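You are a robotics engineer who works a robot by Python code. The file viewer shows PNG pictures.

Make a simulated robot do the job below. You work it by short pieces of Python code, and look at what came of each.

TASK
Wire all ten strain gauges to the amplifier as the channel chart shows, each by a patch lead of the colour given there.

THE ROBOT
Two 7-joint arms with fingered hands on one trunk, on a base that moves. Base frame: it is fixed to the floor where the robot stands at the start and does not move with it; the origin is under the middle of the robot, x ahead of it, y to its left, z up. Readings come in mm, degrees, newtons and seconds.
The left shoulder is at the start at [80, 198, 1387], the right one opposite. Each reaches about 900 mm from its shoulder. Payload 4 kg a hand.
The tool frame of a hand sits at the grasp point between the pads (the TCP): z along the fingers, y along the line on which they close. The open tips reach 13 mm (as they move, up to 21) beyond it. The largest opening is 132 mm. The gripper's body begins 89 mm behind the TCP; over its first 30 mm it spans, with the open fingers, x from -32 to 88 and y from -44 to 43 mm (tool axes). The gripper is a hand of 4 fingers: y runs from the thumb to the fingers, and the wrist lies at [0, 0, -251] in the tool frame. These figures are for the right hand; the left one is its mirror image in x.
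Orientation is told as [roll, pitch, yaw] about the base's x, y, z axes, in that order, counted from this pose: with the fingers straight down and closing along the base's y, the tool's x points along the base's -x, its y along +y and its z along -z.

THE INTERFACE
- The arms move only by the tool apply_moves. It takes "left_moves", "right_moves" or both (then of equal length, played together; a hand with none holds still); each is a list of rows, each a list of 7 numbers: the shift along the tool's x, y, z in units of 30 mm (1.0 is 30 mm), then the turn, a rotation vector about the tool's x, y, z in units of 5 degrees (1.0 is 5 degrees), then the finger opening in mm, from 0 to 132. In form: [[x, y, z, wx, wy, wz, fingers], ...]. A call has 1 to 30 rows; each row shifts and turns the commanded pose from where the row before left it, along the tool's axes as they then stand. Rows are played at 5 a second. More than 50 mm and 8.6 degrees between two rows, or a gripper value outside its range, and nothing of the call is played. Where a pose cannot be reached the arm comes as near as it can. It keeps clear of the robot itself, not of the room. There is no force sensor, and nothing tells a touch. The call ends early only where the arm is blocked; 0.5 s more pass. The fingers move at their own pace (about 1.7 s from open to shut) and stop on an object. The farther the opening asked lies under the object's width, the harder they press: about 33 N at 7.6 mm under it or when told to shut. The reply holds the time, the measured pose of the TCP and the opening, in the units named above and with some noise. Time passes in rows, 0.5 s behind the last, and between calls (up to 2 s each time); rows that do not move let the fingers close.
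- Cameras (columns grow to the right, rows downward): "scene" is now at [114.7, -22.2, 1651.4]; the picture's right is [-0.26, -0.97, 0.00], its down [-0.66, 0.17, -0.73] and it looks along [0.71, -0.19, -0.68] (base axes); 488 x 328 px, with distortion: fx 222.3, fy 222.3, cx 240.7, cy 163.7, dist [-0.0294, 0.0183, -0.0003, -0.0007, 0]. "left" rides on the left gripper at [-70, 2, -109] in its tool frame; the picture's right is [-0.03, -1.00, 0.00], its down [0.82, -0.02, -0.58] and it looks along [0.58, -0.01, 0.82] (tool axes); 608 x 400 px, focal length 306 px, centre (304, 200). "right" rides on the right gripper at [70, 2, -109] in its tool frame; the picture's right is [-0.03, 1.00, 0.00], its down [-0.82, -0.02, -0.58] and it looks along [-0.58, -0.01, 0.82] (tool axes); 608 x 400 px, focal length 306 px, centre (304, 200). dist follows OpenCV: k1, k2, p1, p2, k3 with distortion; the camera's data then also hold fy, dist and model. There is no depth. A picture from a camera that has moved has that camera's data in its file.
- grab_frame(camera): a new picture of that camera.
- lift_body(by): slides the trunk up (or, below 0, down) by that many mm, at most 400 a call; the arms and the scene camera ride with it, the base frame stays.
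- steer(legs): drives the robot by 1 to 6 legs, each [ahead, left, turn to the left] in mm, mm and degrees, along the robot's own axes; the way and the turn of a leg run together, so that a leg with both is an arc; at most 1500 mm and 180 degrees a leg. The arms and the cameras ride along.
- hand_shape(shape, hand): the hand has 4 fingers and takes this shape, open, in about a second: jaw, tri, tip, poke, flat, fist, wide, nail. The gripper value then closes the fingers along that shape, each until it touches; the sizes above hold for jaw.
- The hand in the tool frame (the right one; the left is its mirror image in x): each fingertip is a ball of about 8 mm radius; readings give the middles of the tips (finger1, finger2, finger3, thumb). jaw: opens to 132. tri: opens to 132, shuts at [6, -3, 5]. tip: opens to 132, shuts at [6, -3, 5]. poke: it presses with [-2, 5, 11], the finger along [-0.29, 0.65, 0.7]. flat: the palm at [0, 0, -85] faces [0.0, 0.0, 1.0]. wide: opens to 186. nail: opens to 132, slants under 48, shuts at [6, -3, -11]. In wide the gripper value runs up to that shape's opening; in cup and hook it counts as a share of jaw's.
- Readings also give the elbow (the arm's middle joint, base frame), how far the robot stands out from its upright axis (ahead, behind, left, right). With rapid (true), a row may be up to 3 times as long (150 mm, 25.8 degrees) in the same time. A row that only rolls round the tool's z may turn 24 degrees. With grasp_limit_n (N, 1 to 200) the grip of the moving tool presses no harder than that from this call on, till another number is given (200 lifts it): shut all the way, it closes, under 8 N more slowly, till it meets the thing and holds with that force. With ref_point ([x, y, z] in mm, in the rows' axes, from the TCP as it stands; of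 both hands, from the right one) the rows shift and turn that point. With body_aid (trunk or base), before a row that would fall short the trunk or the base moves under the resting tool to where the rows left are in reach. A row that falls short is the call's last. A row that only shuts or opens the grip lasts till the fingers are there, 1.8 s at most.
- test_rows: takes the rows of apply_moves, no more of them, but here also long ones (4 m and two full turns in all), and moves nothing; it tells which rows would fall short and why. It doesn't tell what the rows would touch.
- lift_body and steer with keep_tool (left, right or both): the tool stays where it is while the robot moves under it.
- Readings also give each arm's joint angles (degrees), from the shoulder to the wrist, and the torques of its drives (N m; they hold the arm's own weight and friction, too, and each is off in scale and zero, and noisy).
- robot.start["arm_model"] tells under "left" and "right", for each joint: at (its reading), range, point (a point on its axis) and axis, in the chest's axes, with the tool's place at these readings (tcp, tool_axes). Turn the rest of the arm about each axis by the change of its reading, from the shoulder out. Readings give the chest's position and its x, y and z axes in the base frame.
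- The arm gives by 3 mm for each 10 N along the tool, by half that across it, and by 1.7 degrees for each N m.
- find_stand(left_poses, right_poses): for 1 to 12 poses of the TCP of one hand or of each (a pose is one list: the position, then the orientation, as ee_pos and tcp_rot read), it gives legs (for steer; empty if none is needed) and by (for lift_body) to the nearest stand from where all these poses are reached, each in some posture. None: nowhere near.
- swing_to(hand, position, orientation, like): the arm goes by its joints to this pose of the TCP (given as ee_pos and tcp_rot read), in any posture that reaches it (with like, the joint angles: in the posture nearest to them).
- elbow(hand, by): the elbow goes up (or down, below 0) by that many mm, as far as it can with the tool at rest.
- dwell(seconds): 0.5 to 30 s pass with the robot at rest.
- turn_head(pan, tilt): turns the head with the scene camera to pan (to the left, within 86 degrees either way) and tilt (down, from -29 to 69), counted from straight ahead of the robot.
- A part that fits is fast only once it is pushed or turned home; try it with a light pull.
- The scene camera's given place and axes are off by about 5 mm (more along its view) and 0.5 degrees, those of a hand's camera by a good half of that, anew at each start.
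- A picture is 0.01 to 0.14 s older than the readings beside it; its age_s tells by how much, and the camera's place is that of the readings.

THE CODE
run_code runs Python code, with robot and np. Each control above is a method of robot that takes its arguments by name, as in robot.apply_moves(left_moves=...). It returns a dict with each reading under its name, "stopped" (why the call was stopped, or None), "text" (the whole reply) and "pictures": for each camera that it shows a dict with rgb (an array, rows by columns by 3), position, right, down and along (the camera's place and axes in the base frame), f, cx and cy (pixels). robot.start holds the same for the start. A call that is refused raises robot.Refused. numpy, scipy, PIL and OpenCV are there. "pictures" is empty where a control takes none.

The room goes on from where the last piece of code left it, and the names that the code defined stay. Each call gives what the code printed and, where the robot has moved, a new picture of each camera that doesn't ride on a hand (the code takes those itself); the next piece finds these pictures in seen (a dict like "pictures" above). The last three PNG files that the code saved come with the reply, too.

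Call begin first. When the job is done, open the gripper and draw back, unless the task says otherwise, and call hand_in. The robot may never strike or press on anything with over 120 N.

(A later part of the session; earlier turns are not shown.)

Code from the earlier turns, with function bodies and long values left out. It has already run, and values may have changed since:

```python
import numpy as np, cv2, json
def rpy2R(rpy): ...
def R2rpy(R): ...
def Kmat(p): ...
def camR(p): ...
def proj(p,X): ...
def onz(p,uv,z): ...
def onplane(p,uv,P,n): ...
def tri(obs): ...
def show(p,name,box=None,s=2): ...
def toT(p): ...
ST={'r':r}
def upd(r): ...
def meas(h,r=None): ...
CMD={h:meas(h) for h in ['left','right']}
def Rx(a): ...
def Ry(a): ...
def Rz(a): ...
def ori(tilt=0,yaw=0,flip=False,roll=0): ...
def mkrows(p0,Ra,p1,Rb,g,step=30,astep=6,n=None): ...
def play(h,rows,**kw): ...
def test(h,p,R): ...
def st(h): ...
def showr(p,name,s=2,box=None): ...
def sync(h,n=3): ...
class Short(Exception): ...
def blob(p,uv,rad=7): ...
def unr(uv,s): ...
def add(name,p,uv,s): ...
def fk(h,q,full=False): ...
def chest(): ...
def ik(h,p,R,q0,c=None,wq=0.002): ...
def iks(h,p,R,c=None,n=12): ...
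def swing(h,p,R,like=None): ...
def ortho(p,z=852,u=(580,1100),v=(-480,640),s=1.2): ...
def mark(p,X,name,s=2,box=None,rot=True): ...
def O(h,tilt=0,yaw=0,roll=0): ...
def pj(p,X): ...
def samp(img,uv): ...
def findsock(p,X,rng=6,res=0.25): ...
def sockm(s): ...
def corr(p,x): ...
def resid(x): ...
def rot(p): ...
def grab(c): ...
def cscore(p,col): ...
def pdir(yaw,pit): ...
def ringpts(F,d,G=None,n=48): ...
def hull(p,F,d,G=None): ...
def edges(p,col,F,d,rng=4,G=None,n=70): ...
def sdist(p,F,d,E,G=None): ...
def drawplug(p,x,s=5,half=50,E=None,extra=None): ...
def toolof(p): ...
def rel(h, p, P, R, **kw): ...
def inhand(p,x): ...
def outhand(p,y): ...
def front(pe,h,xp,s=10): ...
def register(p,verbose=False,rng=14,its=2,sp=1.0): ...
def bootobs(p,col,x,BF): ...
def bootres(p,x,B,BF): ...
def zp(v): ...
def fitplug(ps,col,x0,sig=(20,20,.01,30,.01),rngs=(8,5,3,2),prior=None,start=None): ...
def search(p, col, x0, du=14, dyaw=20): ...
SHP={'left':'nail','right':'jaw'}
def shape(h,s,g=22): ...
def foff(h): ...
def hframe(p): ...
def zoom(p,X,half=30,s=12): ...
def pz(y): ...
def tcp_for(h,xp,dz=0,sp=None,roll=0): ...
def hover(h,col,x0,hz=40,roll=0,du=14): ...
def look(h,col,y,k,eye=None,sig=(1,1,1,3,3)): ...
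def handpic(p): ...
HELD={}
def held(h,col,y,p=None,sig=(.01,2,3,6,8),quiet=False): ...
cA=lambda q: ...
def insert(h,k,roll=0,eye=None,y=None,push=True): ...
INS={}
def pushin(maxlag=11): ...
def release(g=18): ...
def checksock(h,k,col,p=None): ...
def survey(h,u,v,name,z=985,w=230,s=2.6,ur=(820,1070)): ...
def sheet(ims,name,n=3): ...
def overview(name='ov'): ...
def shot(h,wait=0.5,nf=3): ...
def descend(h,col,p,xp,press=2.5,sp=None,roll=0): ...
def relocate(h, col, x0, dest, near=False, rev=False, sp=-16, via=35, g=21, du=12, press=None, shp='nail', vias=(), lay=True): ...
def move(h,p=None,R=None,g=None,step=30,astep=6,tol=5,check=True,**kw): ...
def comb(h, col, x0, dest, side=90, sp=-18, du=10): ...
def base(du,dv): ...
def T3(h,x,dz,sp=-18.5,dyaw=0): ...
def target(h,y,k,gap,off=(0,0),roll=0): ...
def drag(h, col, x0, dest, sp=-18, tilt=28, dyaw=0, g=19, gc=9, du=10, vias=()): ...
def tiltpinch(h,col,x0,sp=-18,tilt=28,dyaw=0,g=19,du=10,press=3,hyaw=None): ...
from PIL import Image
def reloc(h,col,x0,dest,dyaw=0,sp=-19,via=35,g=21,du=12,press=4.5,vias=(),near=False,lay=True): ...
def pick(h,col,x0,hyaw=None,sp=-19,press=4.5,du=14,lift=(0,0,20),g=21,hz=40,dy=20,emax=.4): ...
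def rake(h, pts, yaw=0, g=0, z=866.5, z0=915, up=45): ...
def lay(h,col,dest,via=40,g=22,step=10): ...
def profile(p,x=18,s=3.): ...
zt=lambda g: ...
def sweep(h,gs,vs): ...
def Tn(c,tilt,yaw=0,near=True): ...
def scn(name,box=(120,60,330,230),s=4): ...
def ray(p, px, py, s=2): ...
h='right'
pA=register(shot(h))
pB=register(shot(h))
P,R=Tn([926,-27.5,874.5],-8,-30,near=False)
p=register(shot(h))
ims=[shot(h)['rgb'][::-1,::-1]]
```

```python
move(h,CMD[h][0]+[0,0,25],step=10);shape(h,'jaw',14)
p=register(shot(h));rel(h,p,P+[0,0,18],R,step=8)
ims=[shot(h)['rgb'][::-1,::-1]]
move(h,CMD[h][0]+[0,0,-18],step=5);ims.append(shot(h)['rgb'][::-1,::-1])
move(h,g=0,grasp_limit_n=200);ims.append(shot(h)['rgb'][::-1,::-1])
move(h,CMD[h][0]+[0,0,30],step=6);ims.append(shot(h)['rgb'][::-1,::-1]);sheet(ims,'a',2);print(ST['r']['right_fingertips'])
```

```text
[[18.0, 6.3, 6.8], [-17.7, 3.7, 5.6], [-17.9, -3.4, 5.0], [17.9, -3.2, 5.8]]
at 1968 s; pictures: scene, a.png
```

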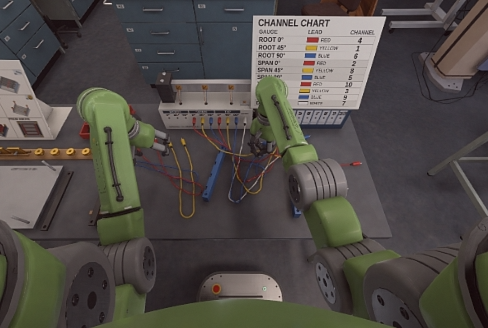

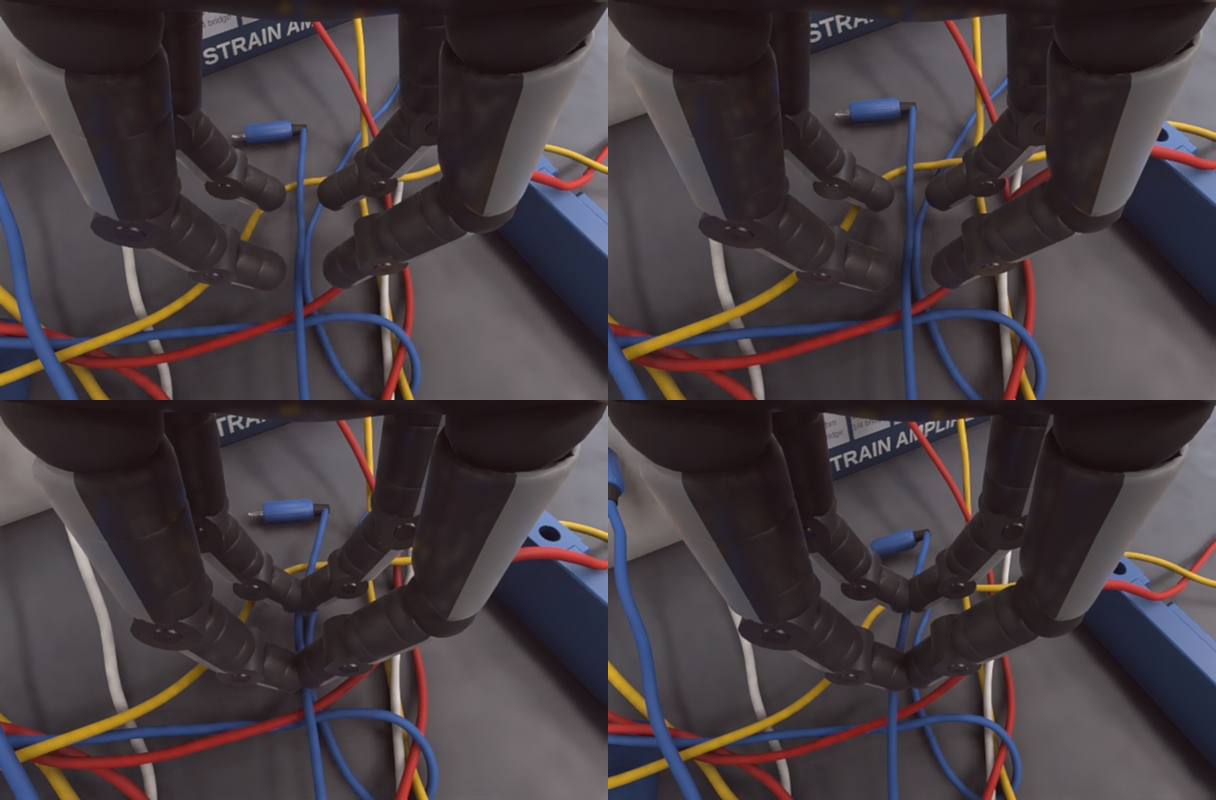

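```python
move(h,[905,-15,985],O(h,0,-30),step=8,astep=3);upd(robot.dwell(seconds=.7));ims=[shot(h)['rgb'][::-1,::-1]]
move(h,[850,-90,1000],O(h,5,-65),step=8,astep=3);upd(robot.dwell(seconds=.7));ims.append(shot(h)['rgb'][::-1,::-1]);sheet(ims,'a',2);overview()
```

```text
at 1983 s; pictures: scene, a.png, ov.png
```

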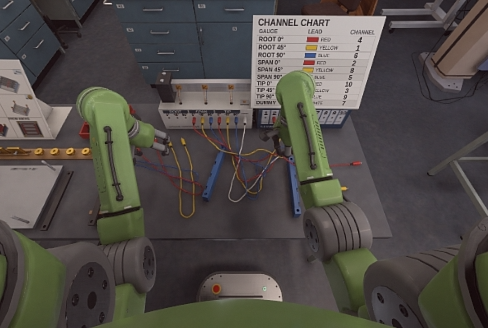

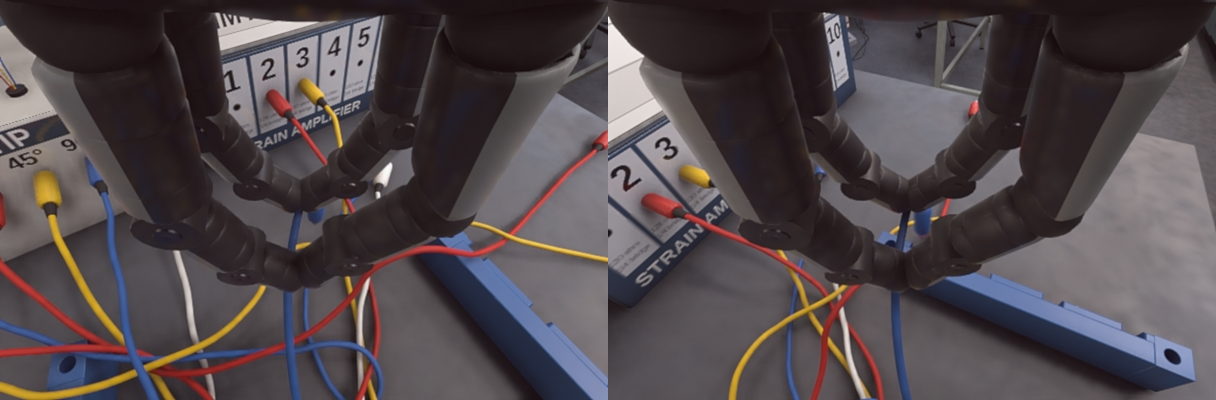

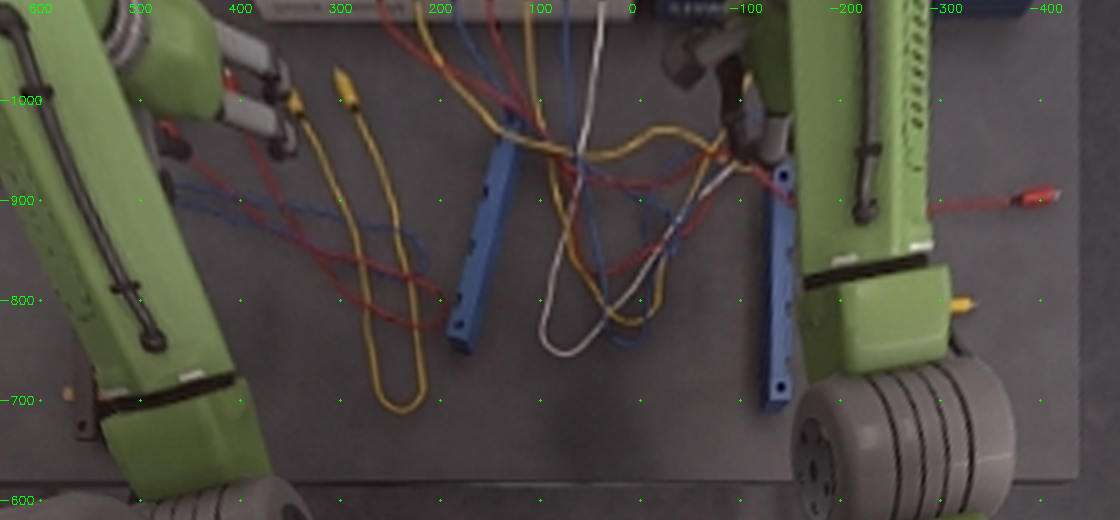

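```python
move(h,[850,-170,1000],O(h,5,-85),step=8,astep=3)
upd(robot.steer(legs=[[-110,0,0]]));sync('left',1);sync('right',1);print(chest()[0]);st(h)
move(h,[725,-255,985],O(h,0,-95),step=8,astep=3);upd(robot.dwell(seconds=1));ims=[shot(h)['rgb'][::-1,::-1]]
move(h,[725,-255,940],step=6);ims.append(shot(h)['rgb'][::-1,::-1])
move(h,[725,-235,905],step=5);ims.append(shot(h)['rgb'][::-1,::-1]);sheet(ims,'a',2);overview()
```

```text
[ 233.24   55.89 1338.6 ]
right p [ 738.74 -169.83 1000.4 ] err [0. 0. 0.] aerr [0. 0. 0.] w 0.0 q [0.7, -15.5, 90.3, 37.5, 53.0, -145.7, 50.6]
at 2008 s; pictures: scene, a.png, ov.png
```

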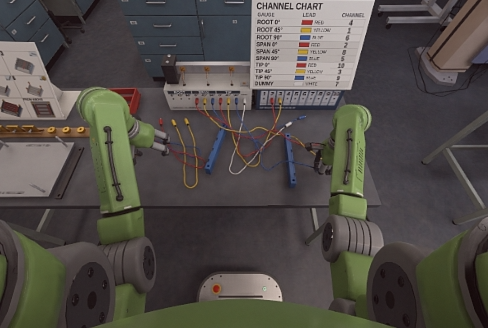

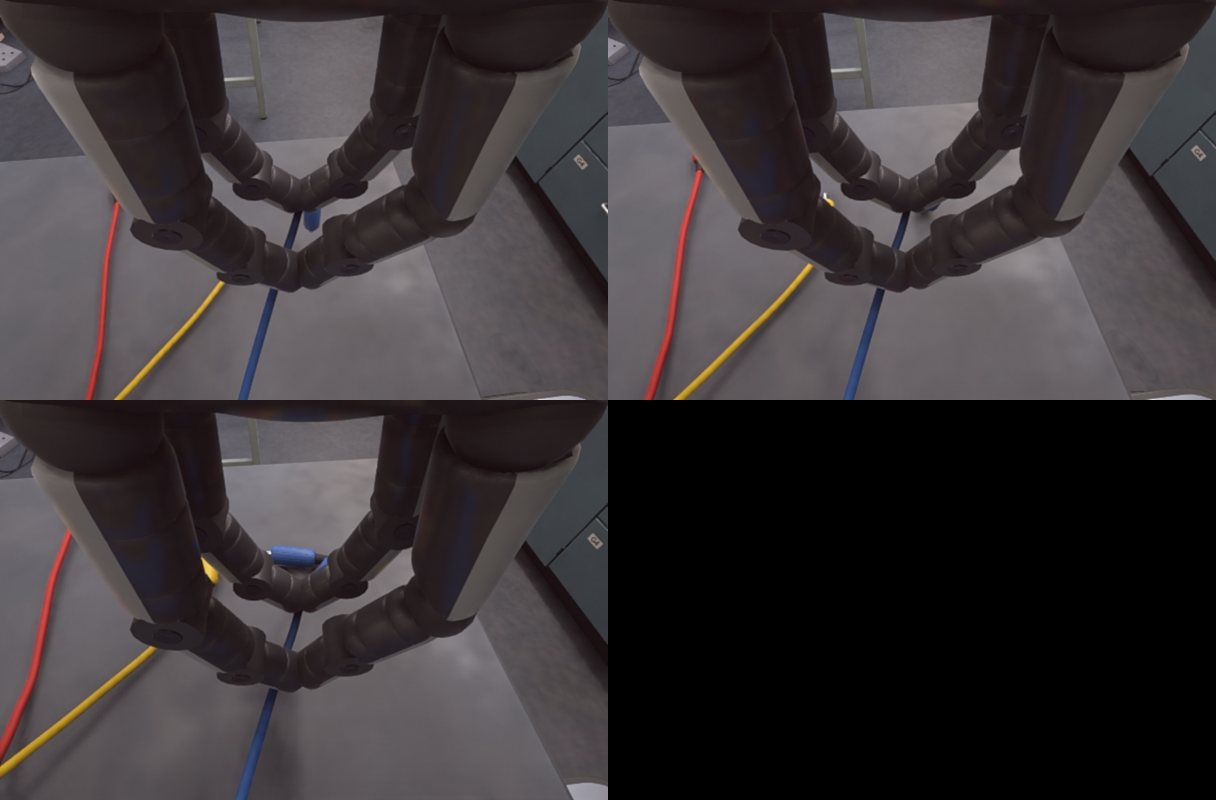

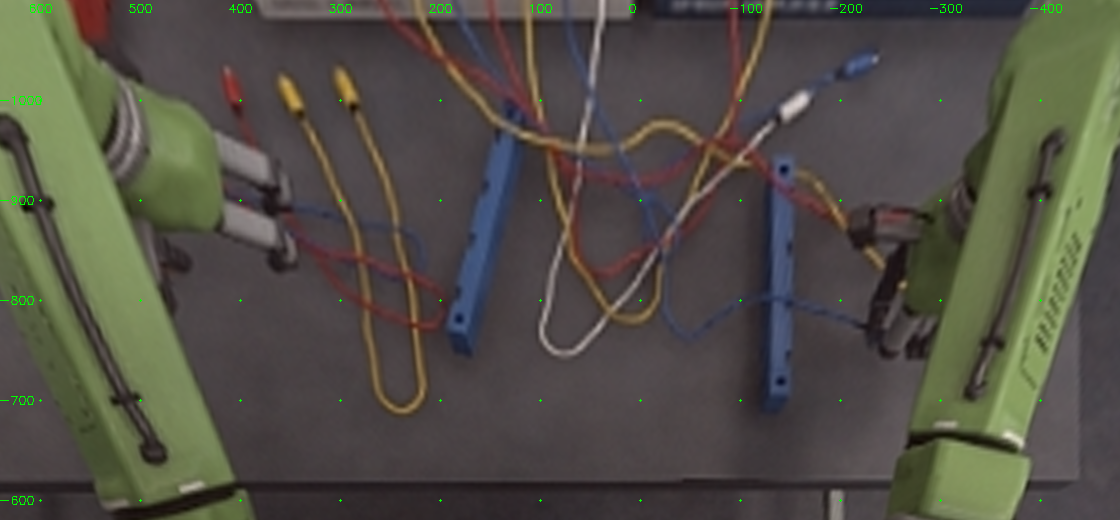

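```python
move(h,[718,-240,882],step=5);move(h,g=24);move(h,CMD[h][0]+[0,0,60],step=10)
move(h,[720,-260,985],O(h,6,0),g=132);p=register(shot(h))
show(ortho(p,858,(640,1000),(-450,-60),2.4),'sv',s=1)
```

```text
at 2020 s; pictures: scene, sv.png
```

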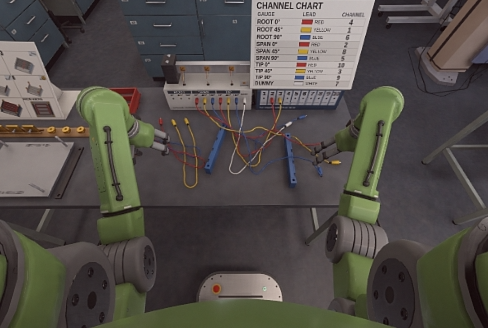

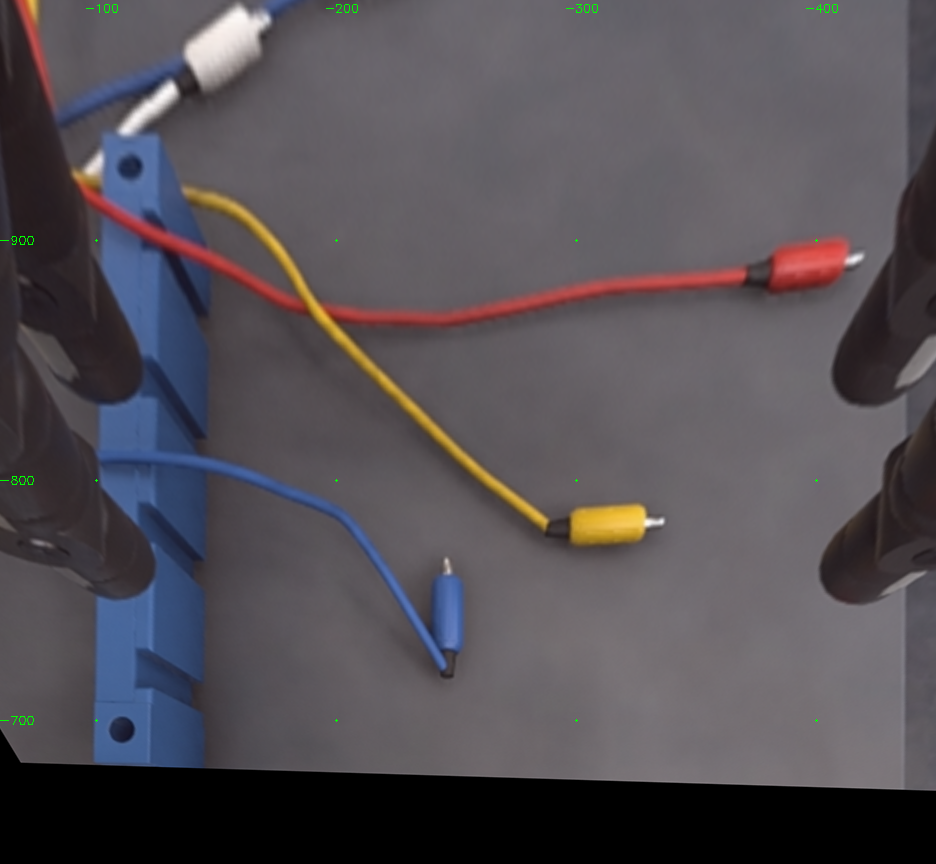

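```python
base(190,-30)
move(h,[920,-200,985],O(h,0),g=132);p=register(shot(h));print(p['nreg'])
show(ortho(p,857,(860,1070),(-340,-40),3.6),'sv',s=1)
xW=fitplug([p],'W',search(p,'W',[985,-168,858,-48,0],12),rngs=(5,3,2))[:3];print(xW)
xB=fitplug([p],'B',search(p,'B',[1028,-233,858,-65,0],12),rngs=(5,3,2))[:3];print(xB)
```

```text
chest [ 423.96   25.74 1338.  ]
88
(array([ 984.45, -164.67,  858.  ,  -53.05,   -0.  ]), 0.13420890936415242, 61)
(array([1022.69, -230.29,  858.  ,  -66.1 ,    0.  ]), 0.22662655182306213, 61)
at 2025 s; pictures: scene, sv.png
```

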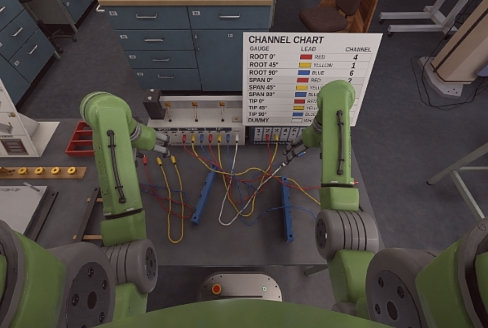

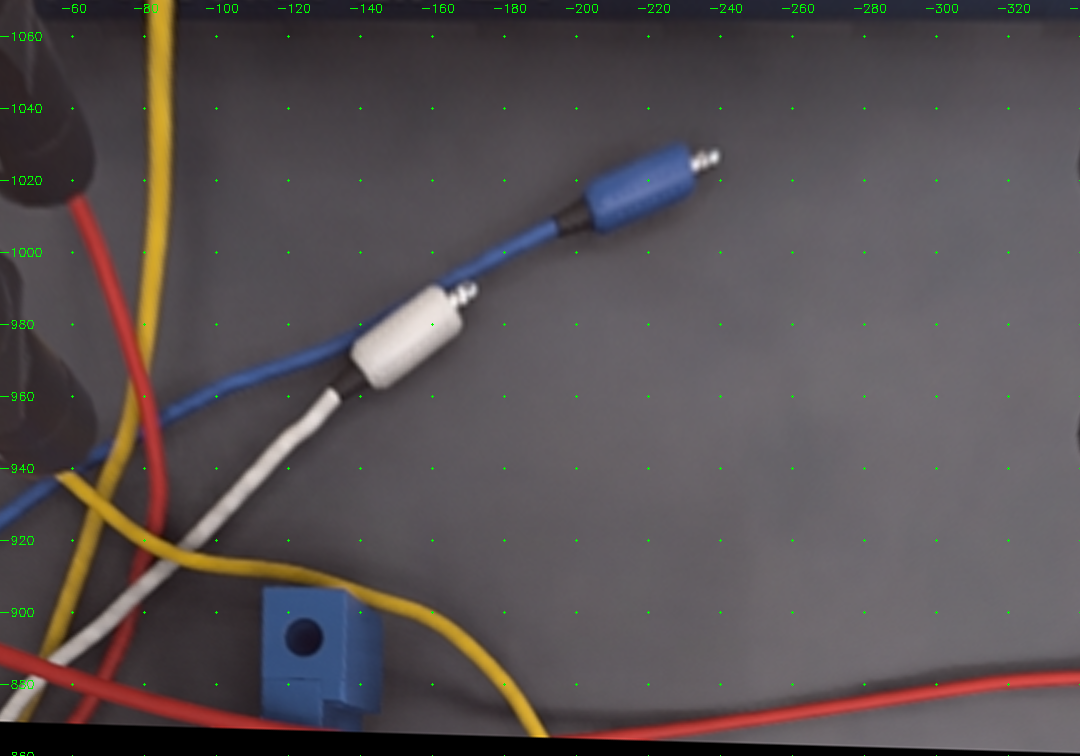

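```python
z0,yy=tiltpinch(h,'W',[984.5,-164.7,-53],sp=-15,tilt=22,dyaw=-17,g=18,hyaw=-70)
showr(shot(h),'a',1.8);st(h)
```

```text
hover [ 984.4  -164.7   858.09  -52.83   -0.  ] 0.24 60 34
right p [ 981.45 -166.26  888.3 ] err [0.57 0.26 1.17] aerr [-0.02  0.08 -0.2 ] w 0.0 q [-12.2, -4.9, 65.8, 34.7, 15.0, -113.0, 27.9]
at 2044 s; pictures: scene, reloc.png, a.png
```

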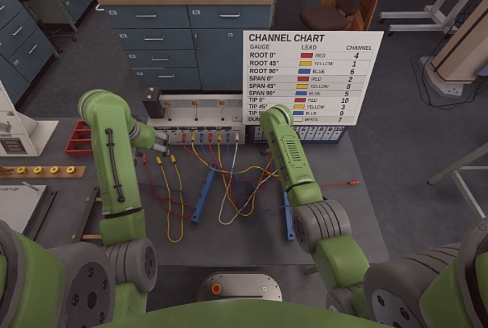

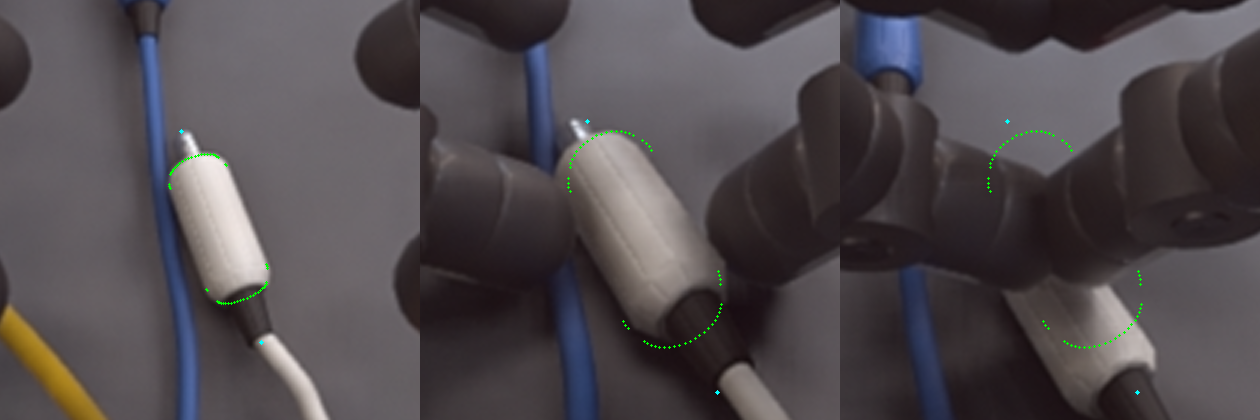

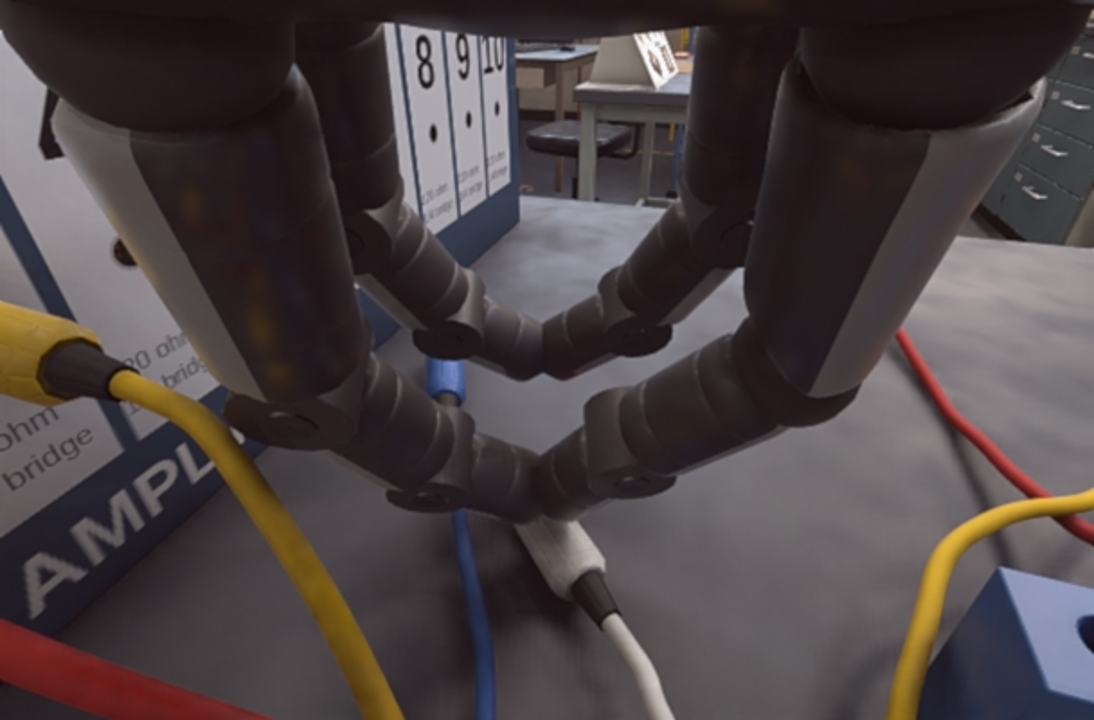

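```python
def cradle(h,col,x0,path,sp=-15,tilt=20,dyaw=0,g=8,press=2.5,du=10,hyaw=None):
    # fingertips, a little apart, pressed on top of the plug; slid along the table.  path: (u,v,yaw) of the front face
    if CMD[h][0][2]<900: move(h,CMD[h][0]+[0,0,35])
    shape(h,'jaw',50)
    x=np.array([x0[0],x0[1],zp(x0[1]),x0[2],0.]);P,R=tcp_for(h,np.r_[x[:3],x[3]+dyaw if hyaw is None else hyaw,0],55,-15)
    move(h,np.r_[P[:2],max(CMD[h][0][2],P[2]+10)],R);move(h,P,R,step=15)
    p=register(shot(h));xp,e,n,Es=fitplug([p],col,search(p,col,x,du),rngs=(5,3,2));print('hover',xp,round(e,2),n,p['nreg']);ims=[drawplug(p,xp,3,70)]
    hz=np.sqrt(14.5**2-(g/2+8)**2)
    def T(x,dz,dy):
        c=x[:3]+sp*pdir(x[3],0);return Tn(np.r_[c[:2],zp(c[1])+hz+dz],tilt,x[3]+dy)
    try:
        if e>.45 or n<30: raise Short('bad fit at hover')
        rel(h,p,*T(xp,35,dyaw),step=12,g=g);off=CMD[h][0]-T(xp,35,dyaw)[0]
        move(h,CMD[h][0]+[0,0,-35-press],step=6,tol=8);p=shot(h);ims.append(drawplug(p,xp,3,70))
        for w in path:
            xd=np.array([w[0],w[1],zp(w[1]),w[2],0.]);P,R=T(xd,-press,0);move(h,P+off,R,step=5,astep=2.5,tol=9)
        p=shot(h);ims.append(drawplug(p,xd,3,70))
        move(h,CMD[h][0]+[0,0,8],step=3);move(h,CMD[h][0]+[0,0,35],step=8)
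        P,R=tcp_for(h,xd,55,-15);move(h,P,R,g=50,step=15)
        p=register(shot(h));xp,e,n,Es=fitplug([p],col,search(p,col,xd,20,40),rngs=(5,3,2));print('laid',xp,round(e,2),n);ims.append(drawplug(p,xp,3,70))
    finally: sheet(ims,'reloc',4)
    return xp[[0,1,3]]
xW=cradle(h,'W',[984,-165,-53],[(975,-195,-66),(955,-260,-80),(940,-335,-86)],dyaw=-9,hyaw=-70)
move(h,[910,-230,985],O(h,2),g=132);p=register(shot(h));print(p['nreg'])
show(ortho(p,857,(840,1070),(-440,-20),2.6),'sv',s=1)
```

```text
hover [ 985.32 -165.38  858.09  -44.2    -0.  ] 0.22 60 37
laid [ 939.88 -322.14  857.81  -78.17   -0.  ] 0.2 61
90
at 2073 s; pictures: scene, reloc.png, sv.png
```

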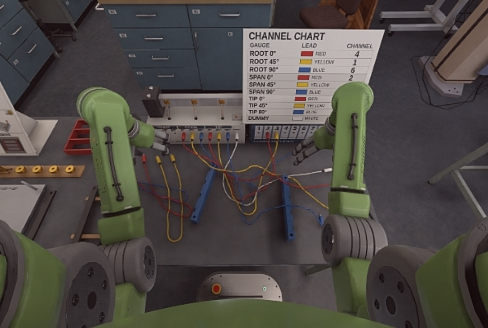

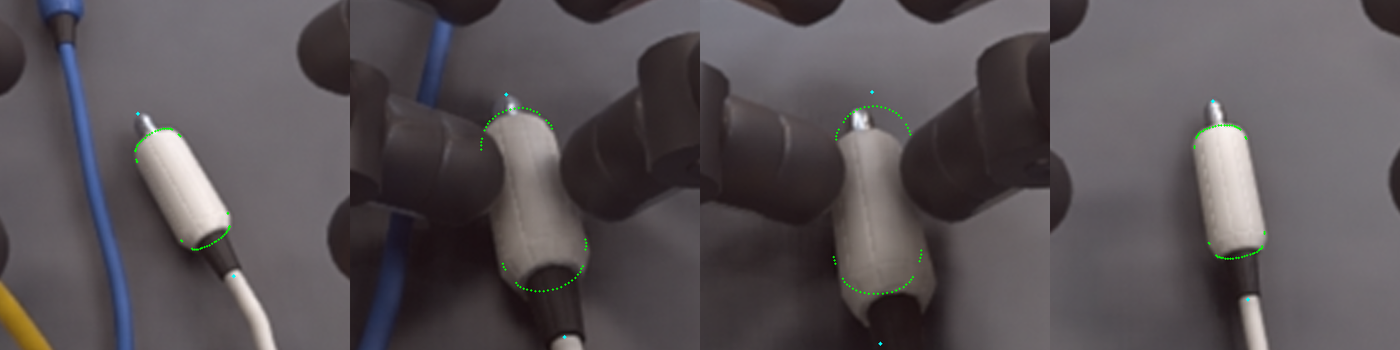

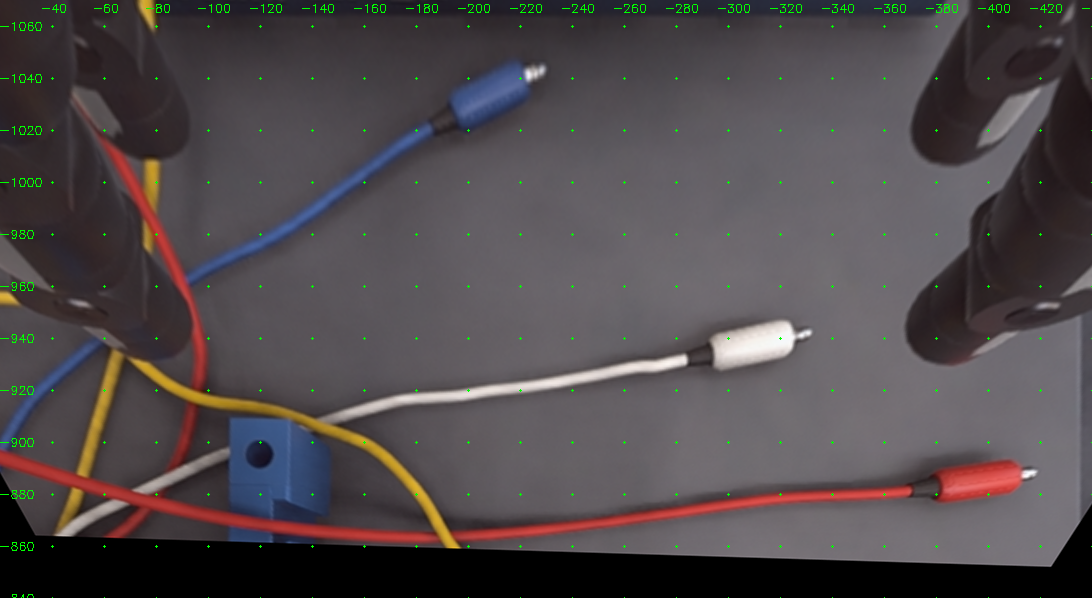

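```python
rake(h,[(1016,-180),(960,-190)],z=865.5,z0=950)
move(h,[910,-230,985],O(h,2),g=132);p=register(shot(h));print(p['nreg'])
show(ortho(p,857,(840,1070),(-440,-20),2.6),'sv',s=1)
xB=fitplug([p],'B',search(p,'B',[1000,-240,858,-70,0],24,30),rngs=(5,3,2))[:3];print(xB)
```

```text
91
(array([ 989.78, -237.5 ,  858.  ,  -72.04,    0.  ]), 0.19635991389344404, 62)
at 2090 s; pictures: scene, rake.png, sv.png
```

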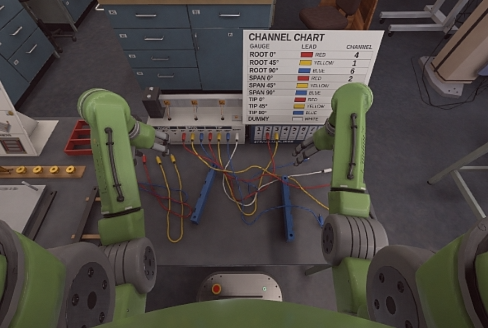

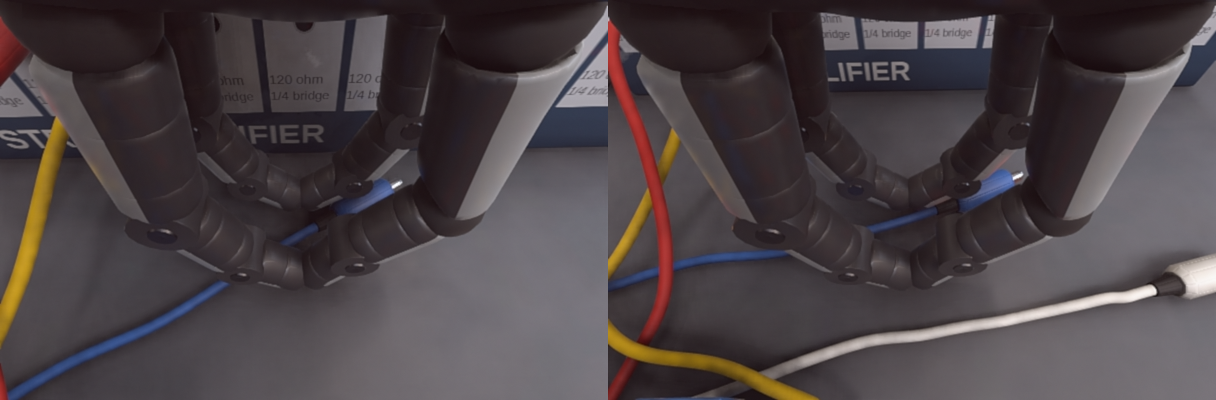

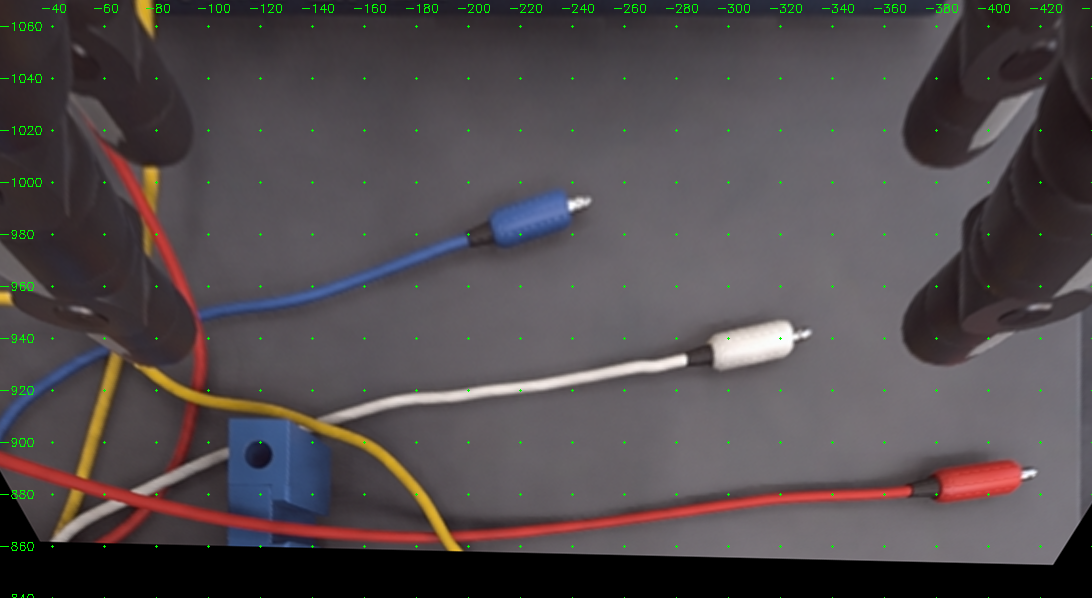

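```python
xB=cradle(h,'B',[990,-237,-72],[(990,-275,-78)])
move(h,[930,-230,1010],O(h,12,0),g=60)
base(0,100)
h='left';move(h,[880,350,1000],O(h,8),g=132);p=register(shot(h));print(p['nreg'],SHP)
show(ortho(p,858,(800,1070),(130,580),2.6),'sv',s=1);overview()
```

```text
hover [ 989.56 -237.57  857.97  -72.14   -0.  ] 0.06 60 36
laid [ 988.84 -267.74  857.91  -73.43   -0.  ] 0.08 61
chest [ 425.1   125.04 1336.6 ]
35 {'left': 'jaw', 'right': 'jaw'}
at 2115 s; pictures: scene, reloc.png, sv.png, ov.png
```

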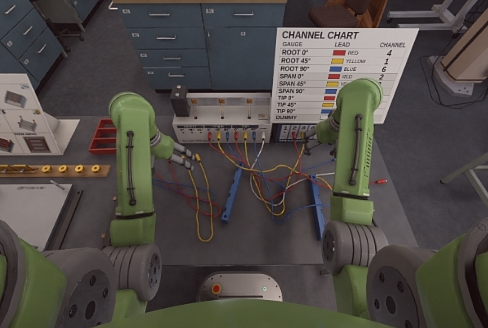

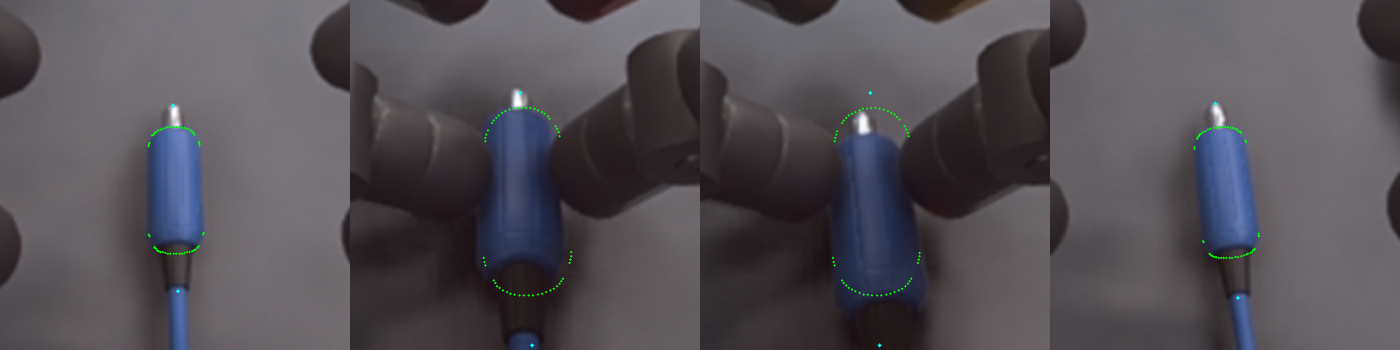

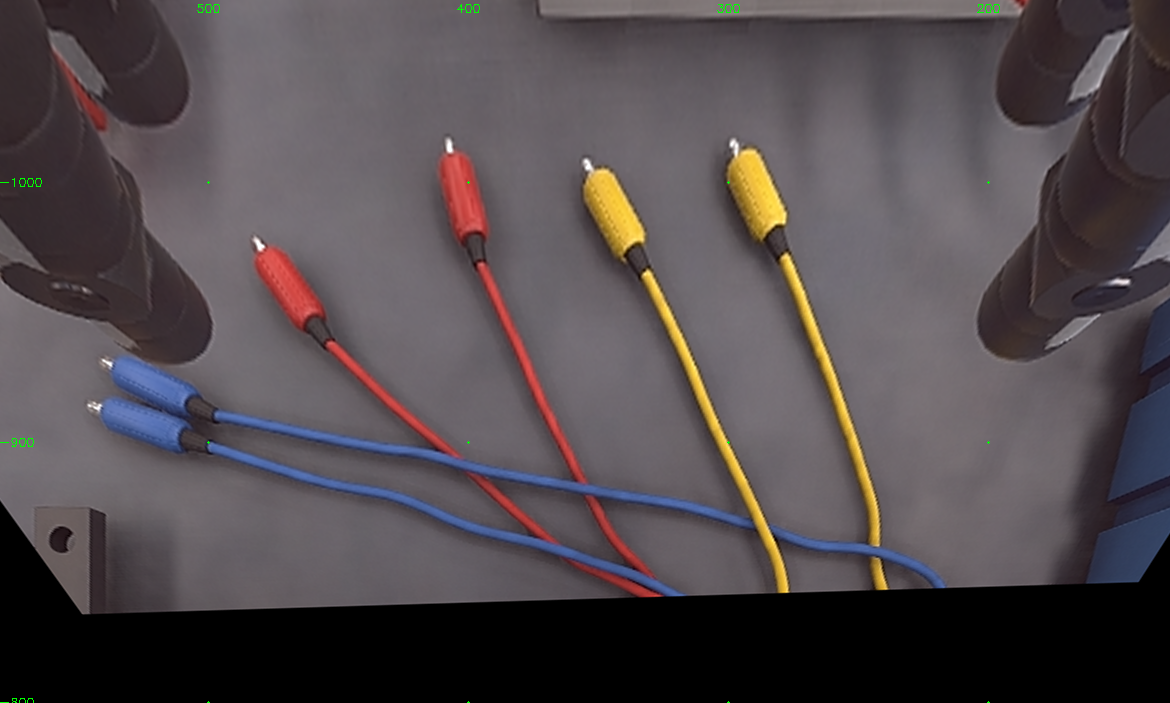

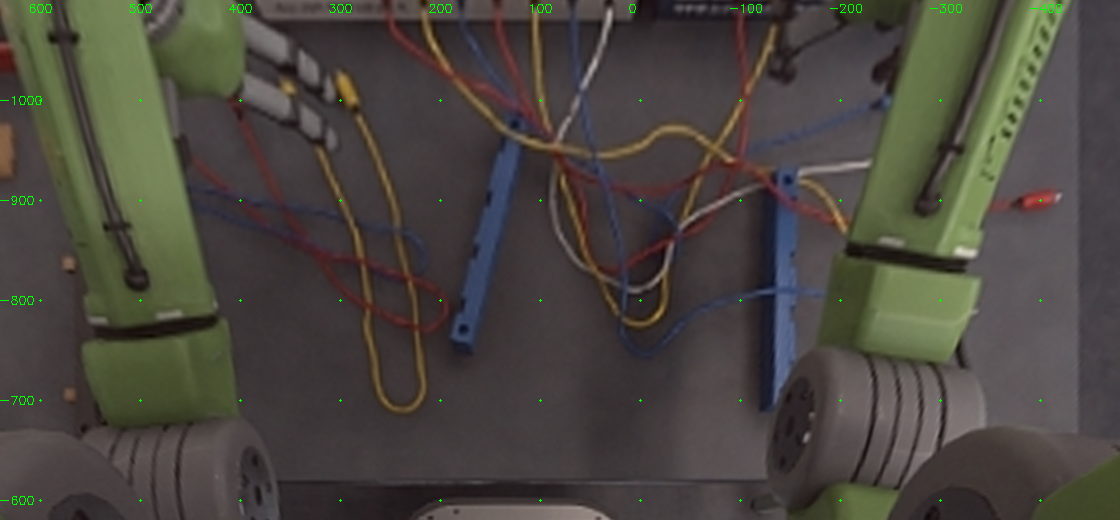

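```python
base(0,-70)
y=pick('left','Y',[1000,352,28],hyaw=24,sp=-20,g=19)
showr(shot(h),'a',1.5)
```

```text
chest [ 424.05   56.46 1335.6 ]
hover [998.78 350.69 858.91  28.21  -0.  ] 0.16 61 3
down 0.16 59 2 [20.1   1.28  0.66  3.97 -0.05]
held [20.1  -0.21  1.03 -0.02 -1.36] 0.15 40
free fit [20.59 -0.21  0.65 -0.03 -0.98]
held [20.87 -0.19  0.43  0.01 -0.78] 0.12 41
seat 0.7
at 2142 s; pictures: scene, pick.png, a.png
```

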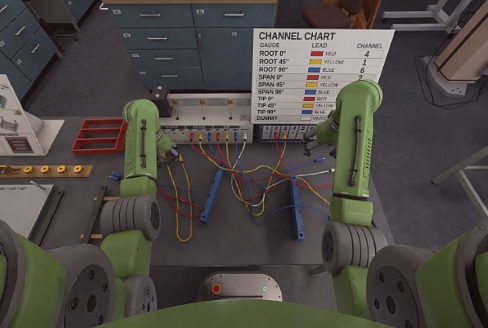

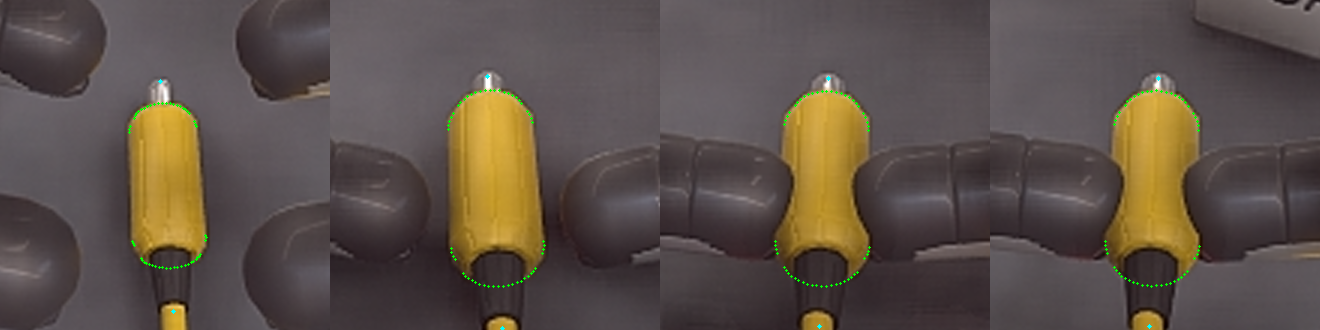

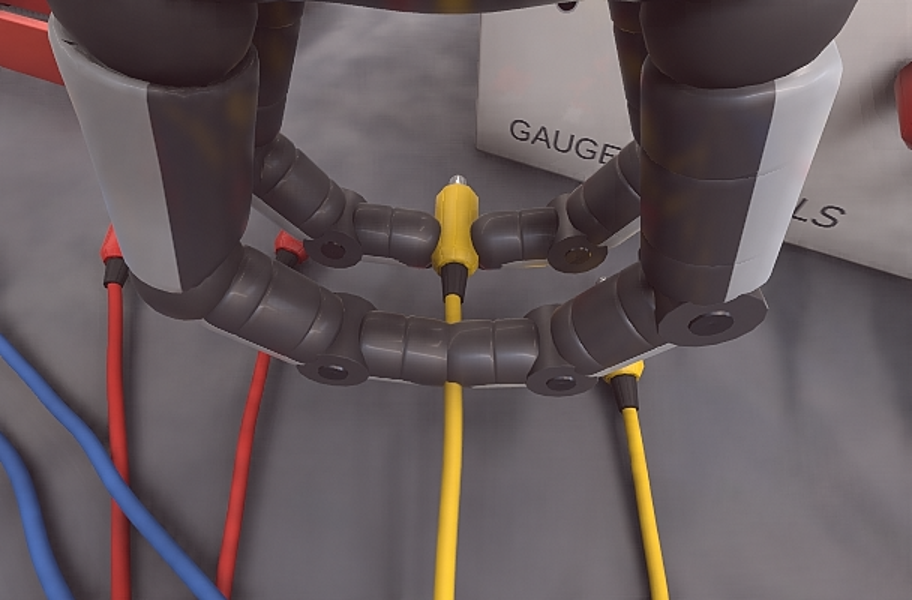

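```python
move('right',[920,-340,1010],O('right',12,0))
move(h,[960,310,955],O(h,0,10),step=10)
move(h,[965,190,975],O(h,0,-15),step=10,astep=4);overview('ov1')
move(h,[975,60,975],O(h,0,-30),step=10,astep=4);p,xp,y,e,n=held(h,'Y',y);overview('ov2')
```

```text
held [20.87 -0.3   0.78 -0.3   1.12] 0.1 42
at 2159 s; pictures: scene, ov1.png, ov2.png
```

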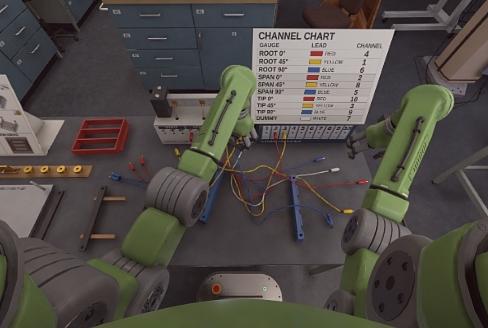

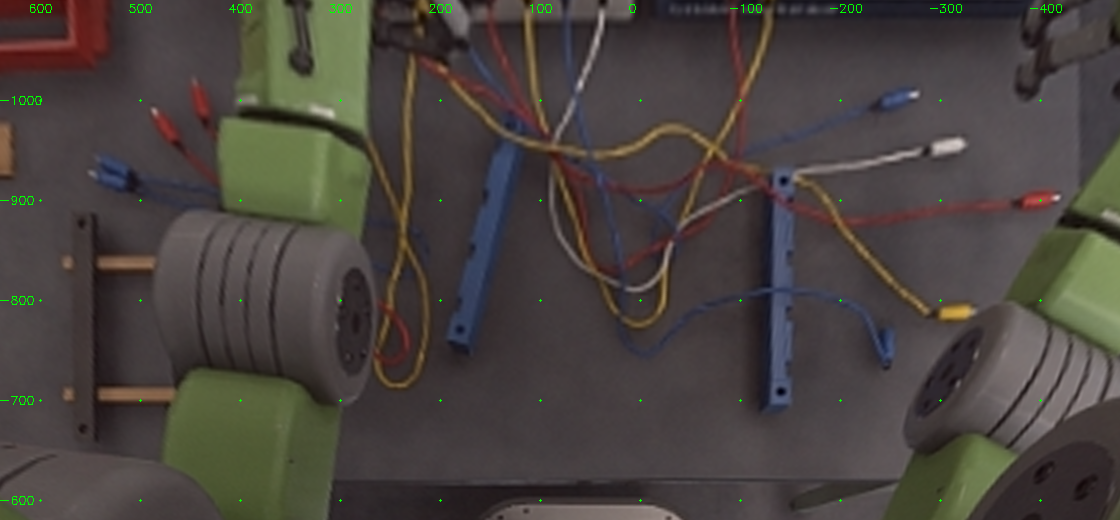

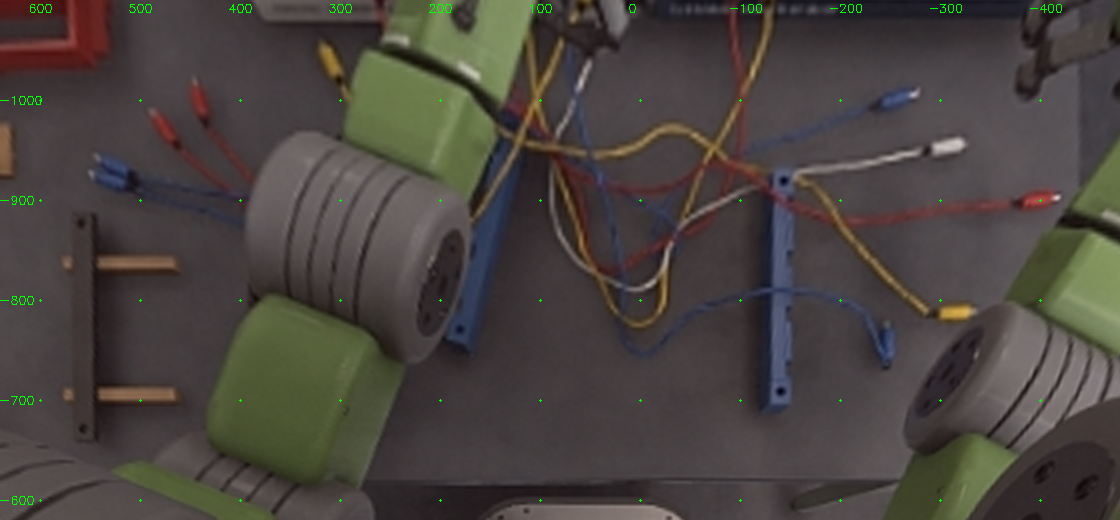

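```python
move(h,[980,-30,975],O(h,0,-15),step=8,astep=3)
p,xp,y,e,n=held(h,'Y',y);HELD[h]=('Y',y);overview('ov1')
insert(h,'c1',roll=-18,push=False)
showr(INS['p'],'a',1.8)
```

```text
held [20.87 -0.27  1.29 -0.05 -1.52] 0.21 40
held [20.87 -0.34  1.49  0.06 -1.65] 0.16 39
 tip [-7.65 -0.14  0.02] [-0.2 -0.1] 29
 tip [-2.9  -0.35  0.12] [-0.2  0.2] 27
 tip [-1.35 -0.4  -0.07] [-0.3 -0.7] 28
at 2182 s; pictures: scene, ov1.png, a.png
```

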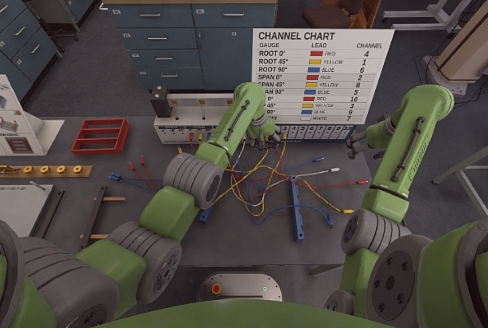

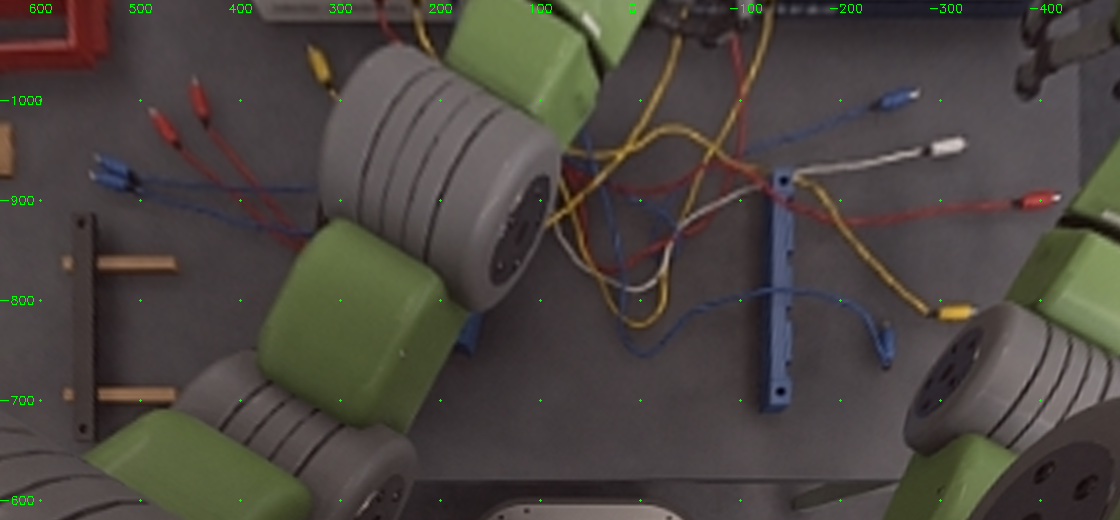

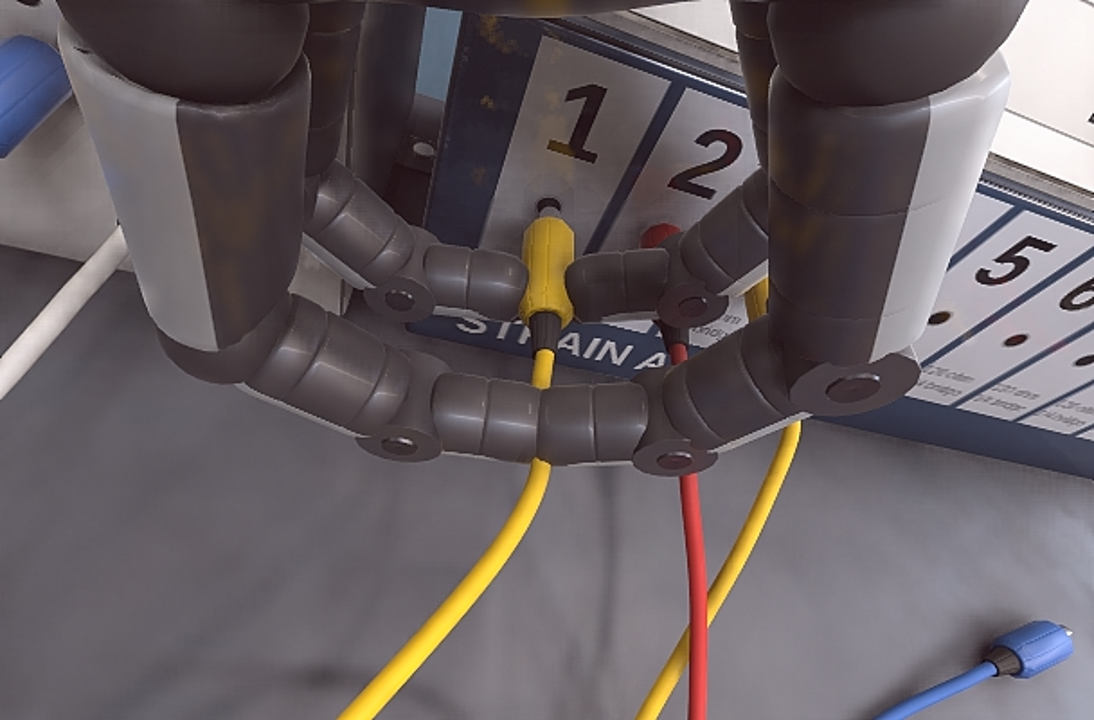

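```python
move(h,CMD[h][0]+[0,.35,0])
ok=pushin();print(ok)
if ok:
    p,xp=release()
    move(h,[960,20,990],O(h,0),step=15)
    move(h,[900,300,1010],O(h,10),g=132,step=25)
    base(-100,70)
    move(h,[760,300,1010],O(h,14),g=132);p=register(shot(h));showr(p,'a',2);overview()
```

```text
dep 0.5 lag 0.1 tip [0.5 0.2 0.6] ang [0.1 0.6] inh [20.9 -0.3  1.7  0.1 -1.2] 0.19 39 30
  dep 1.5 lag 1.1 tip [1.5 0.2 0.6] ang [0.2 0.7] inh [20.9 -0.4  1.8  0.2 -1.1] 0.15 39 30
  dep 3.7 lag 1.5 tip [3.2 0.2 0.5] ang [0.4 1.1] inh [20.9 -0.4  1.9  0.2 -0.6] 0.2 40 30
  dep 4.4 lag 2.9 tip [3.8 0.1 0.6] ang [0.2 1.1] inh [20.9 -0.4  1.9  0.  -0.6] 0.19 40 29
  dep 5.5 lag 3.8 tip [4.9 0.1 0.7] ang [0.2 1.7] inh [20.9 -0.3  1.9 -0.2 -0.1] 0.2 41 30
  dep 9.0 lag 2.4 tip [8.2 0.2 0.8] ang [0.4 1.1] inh [20.9 -0.3  1.8  0.2 -0.5] 0.27 39 31
  dep 9.5 lag 3.4 tip [8.7 0.2 0.8] ang [0.5 1.1] inh [20.9 -0.3  1.8  0.3 -0.5] 0.22 37 31
  dep 9.5 lag 4.8 tip [8.9 0.1 0.7] ang [0.  1.1] inh [20.9 -0.5  1.7 -0.  -0.6] 0.21 40 21
True
  after pull dep 9.3
c1 Y face-socket [-0.35 -0.08 -0.  ] [0.2 1.6] 0.09 59 36
chest [ 323.93  124.7  1319.7 ]
at 2208 s; pictures: scene, ins.png, a.png, ov.png
```

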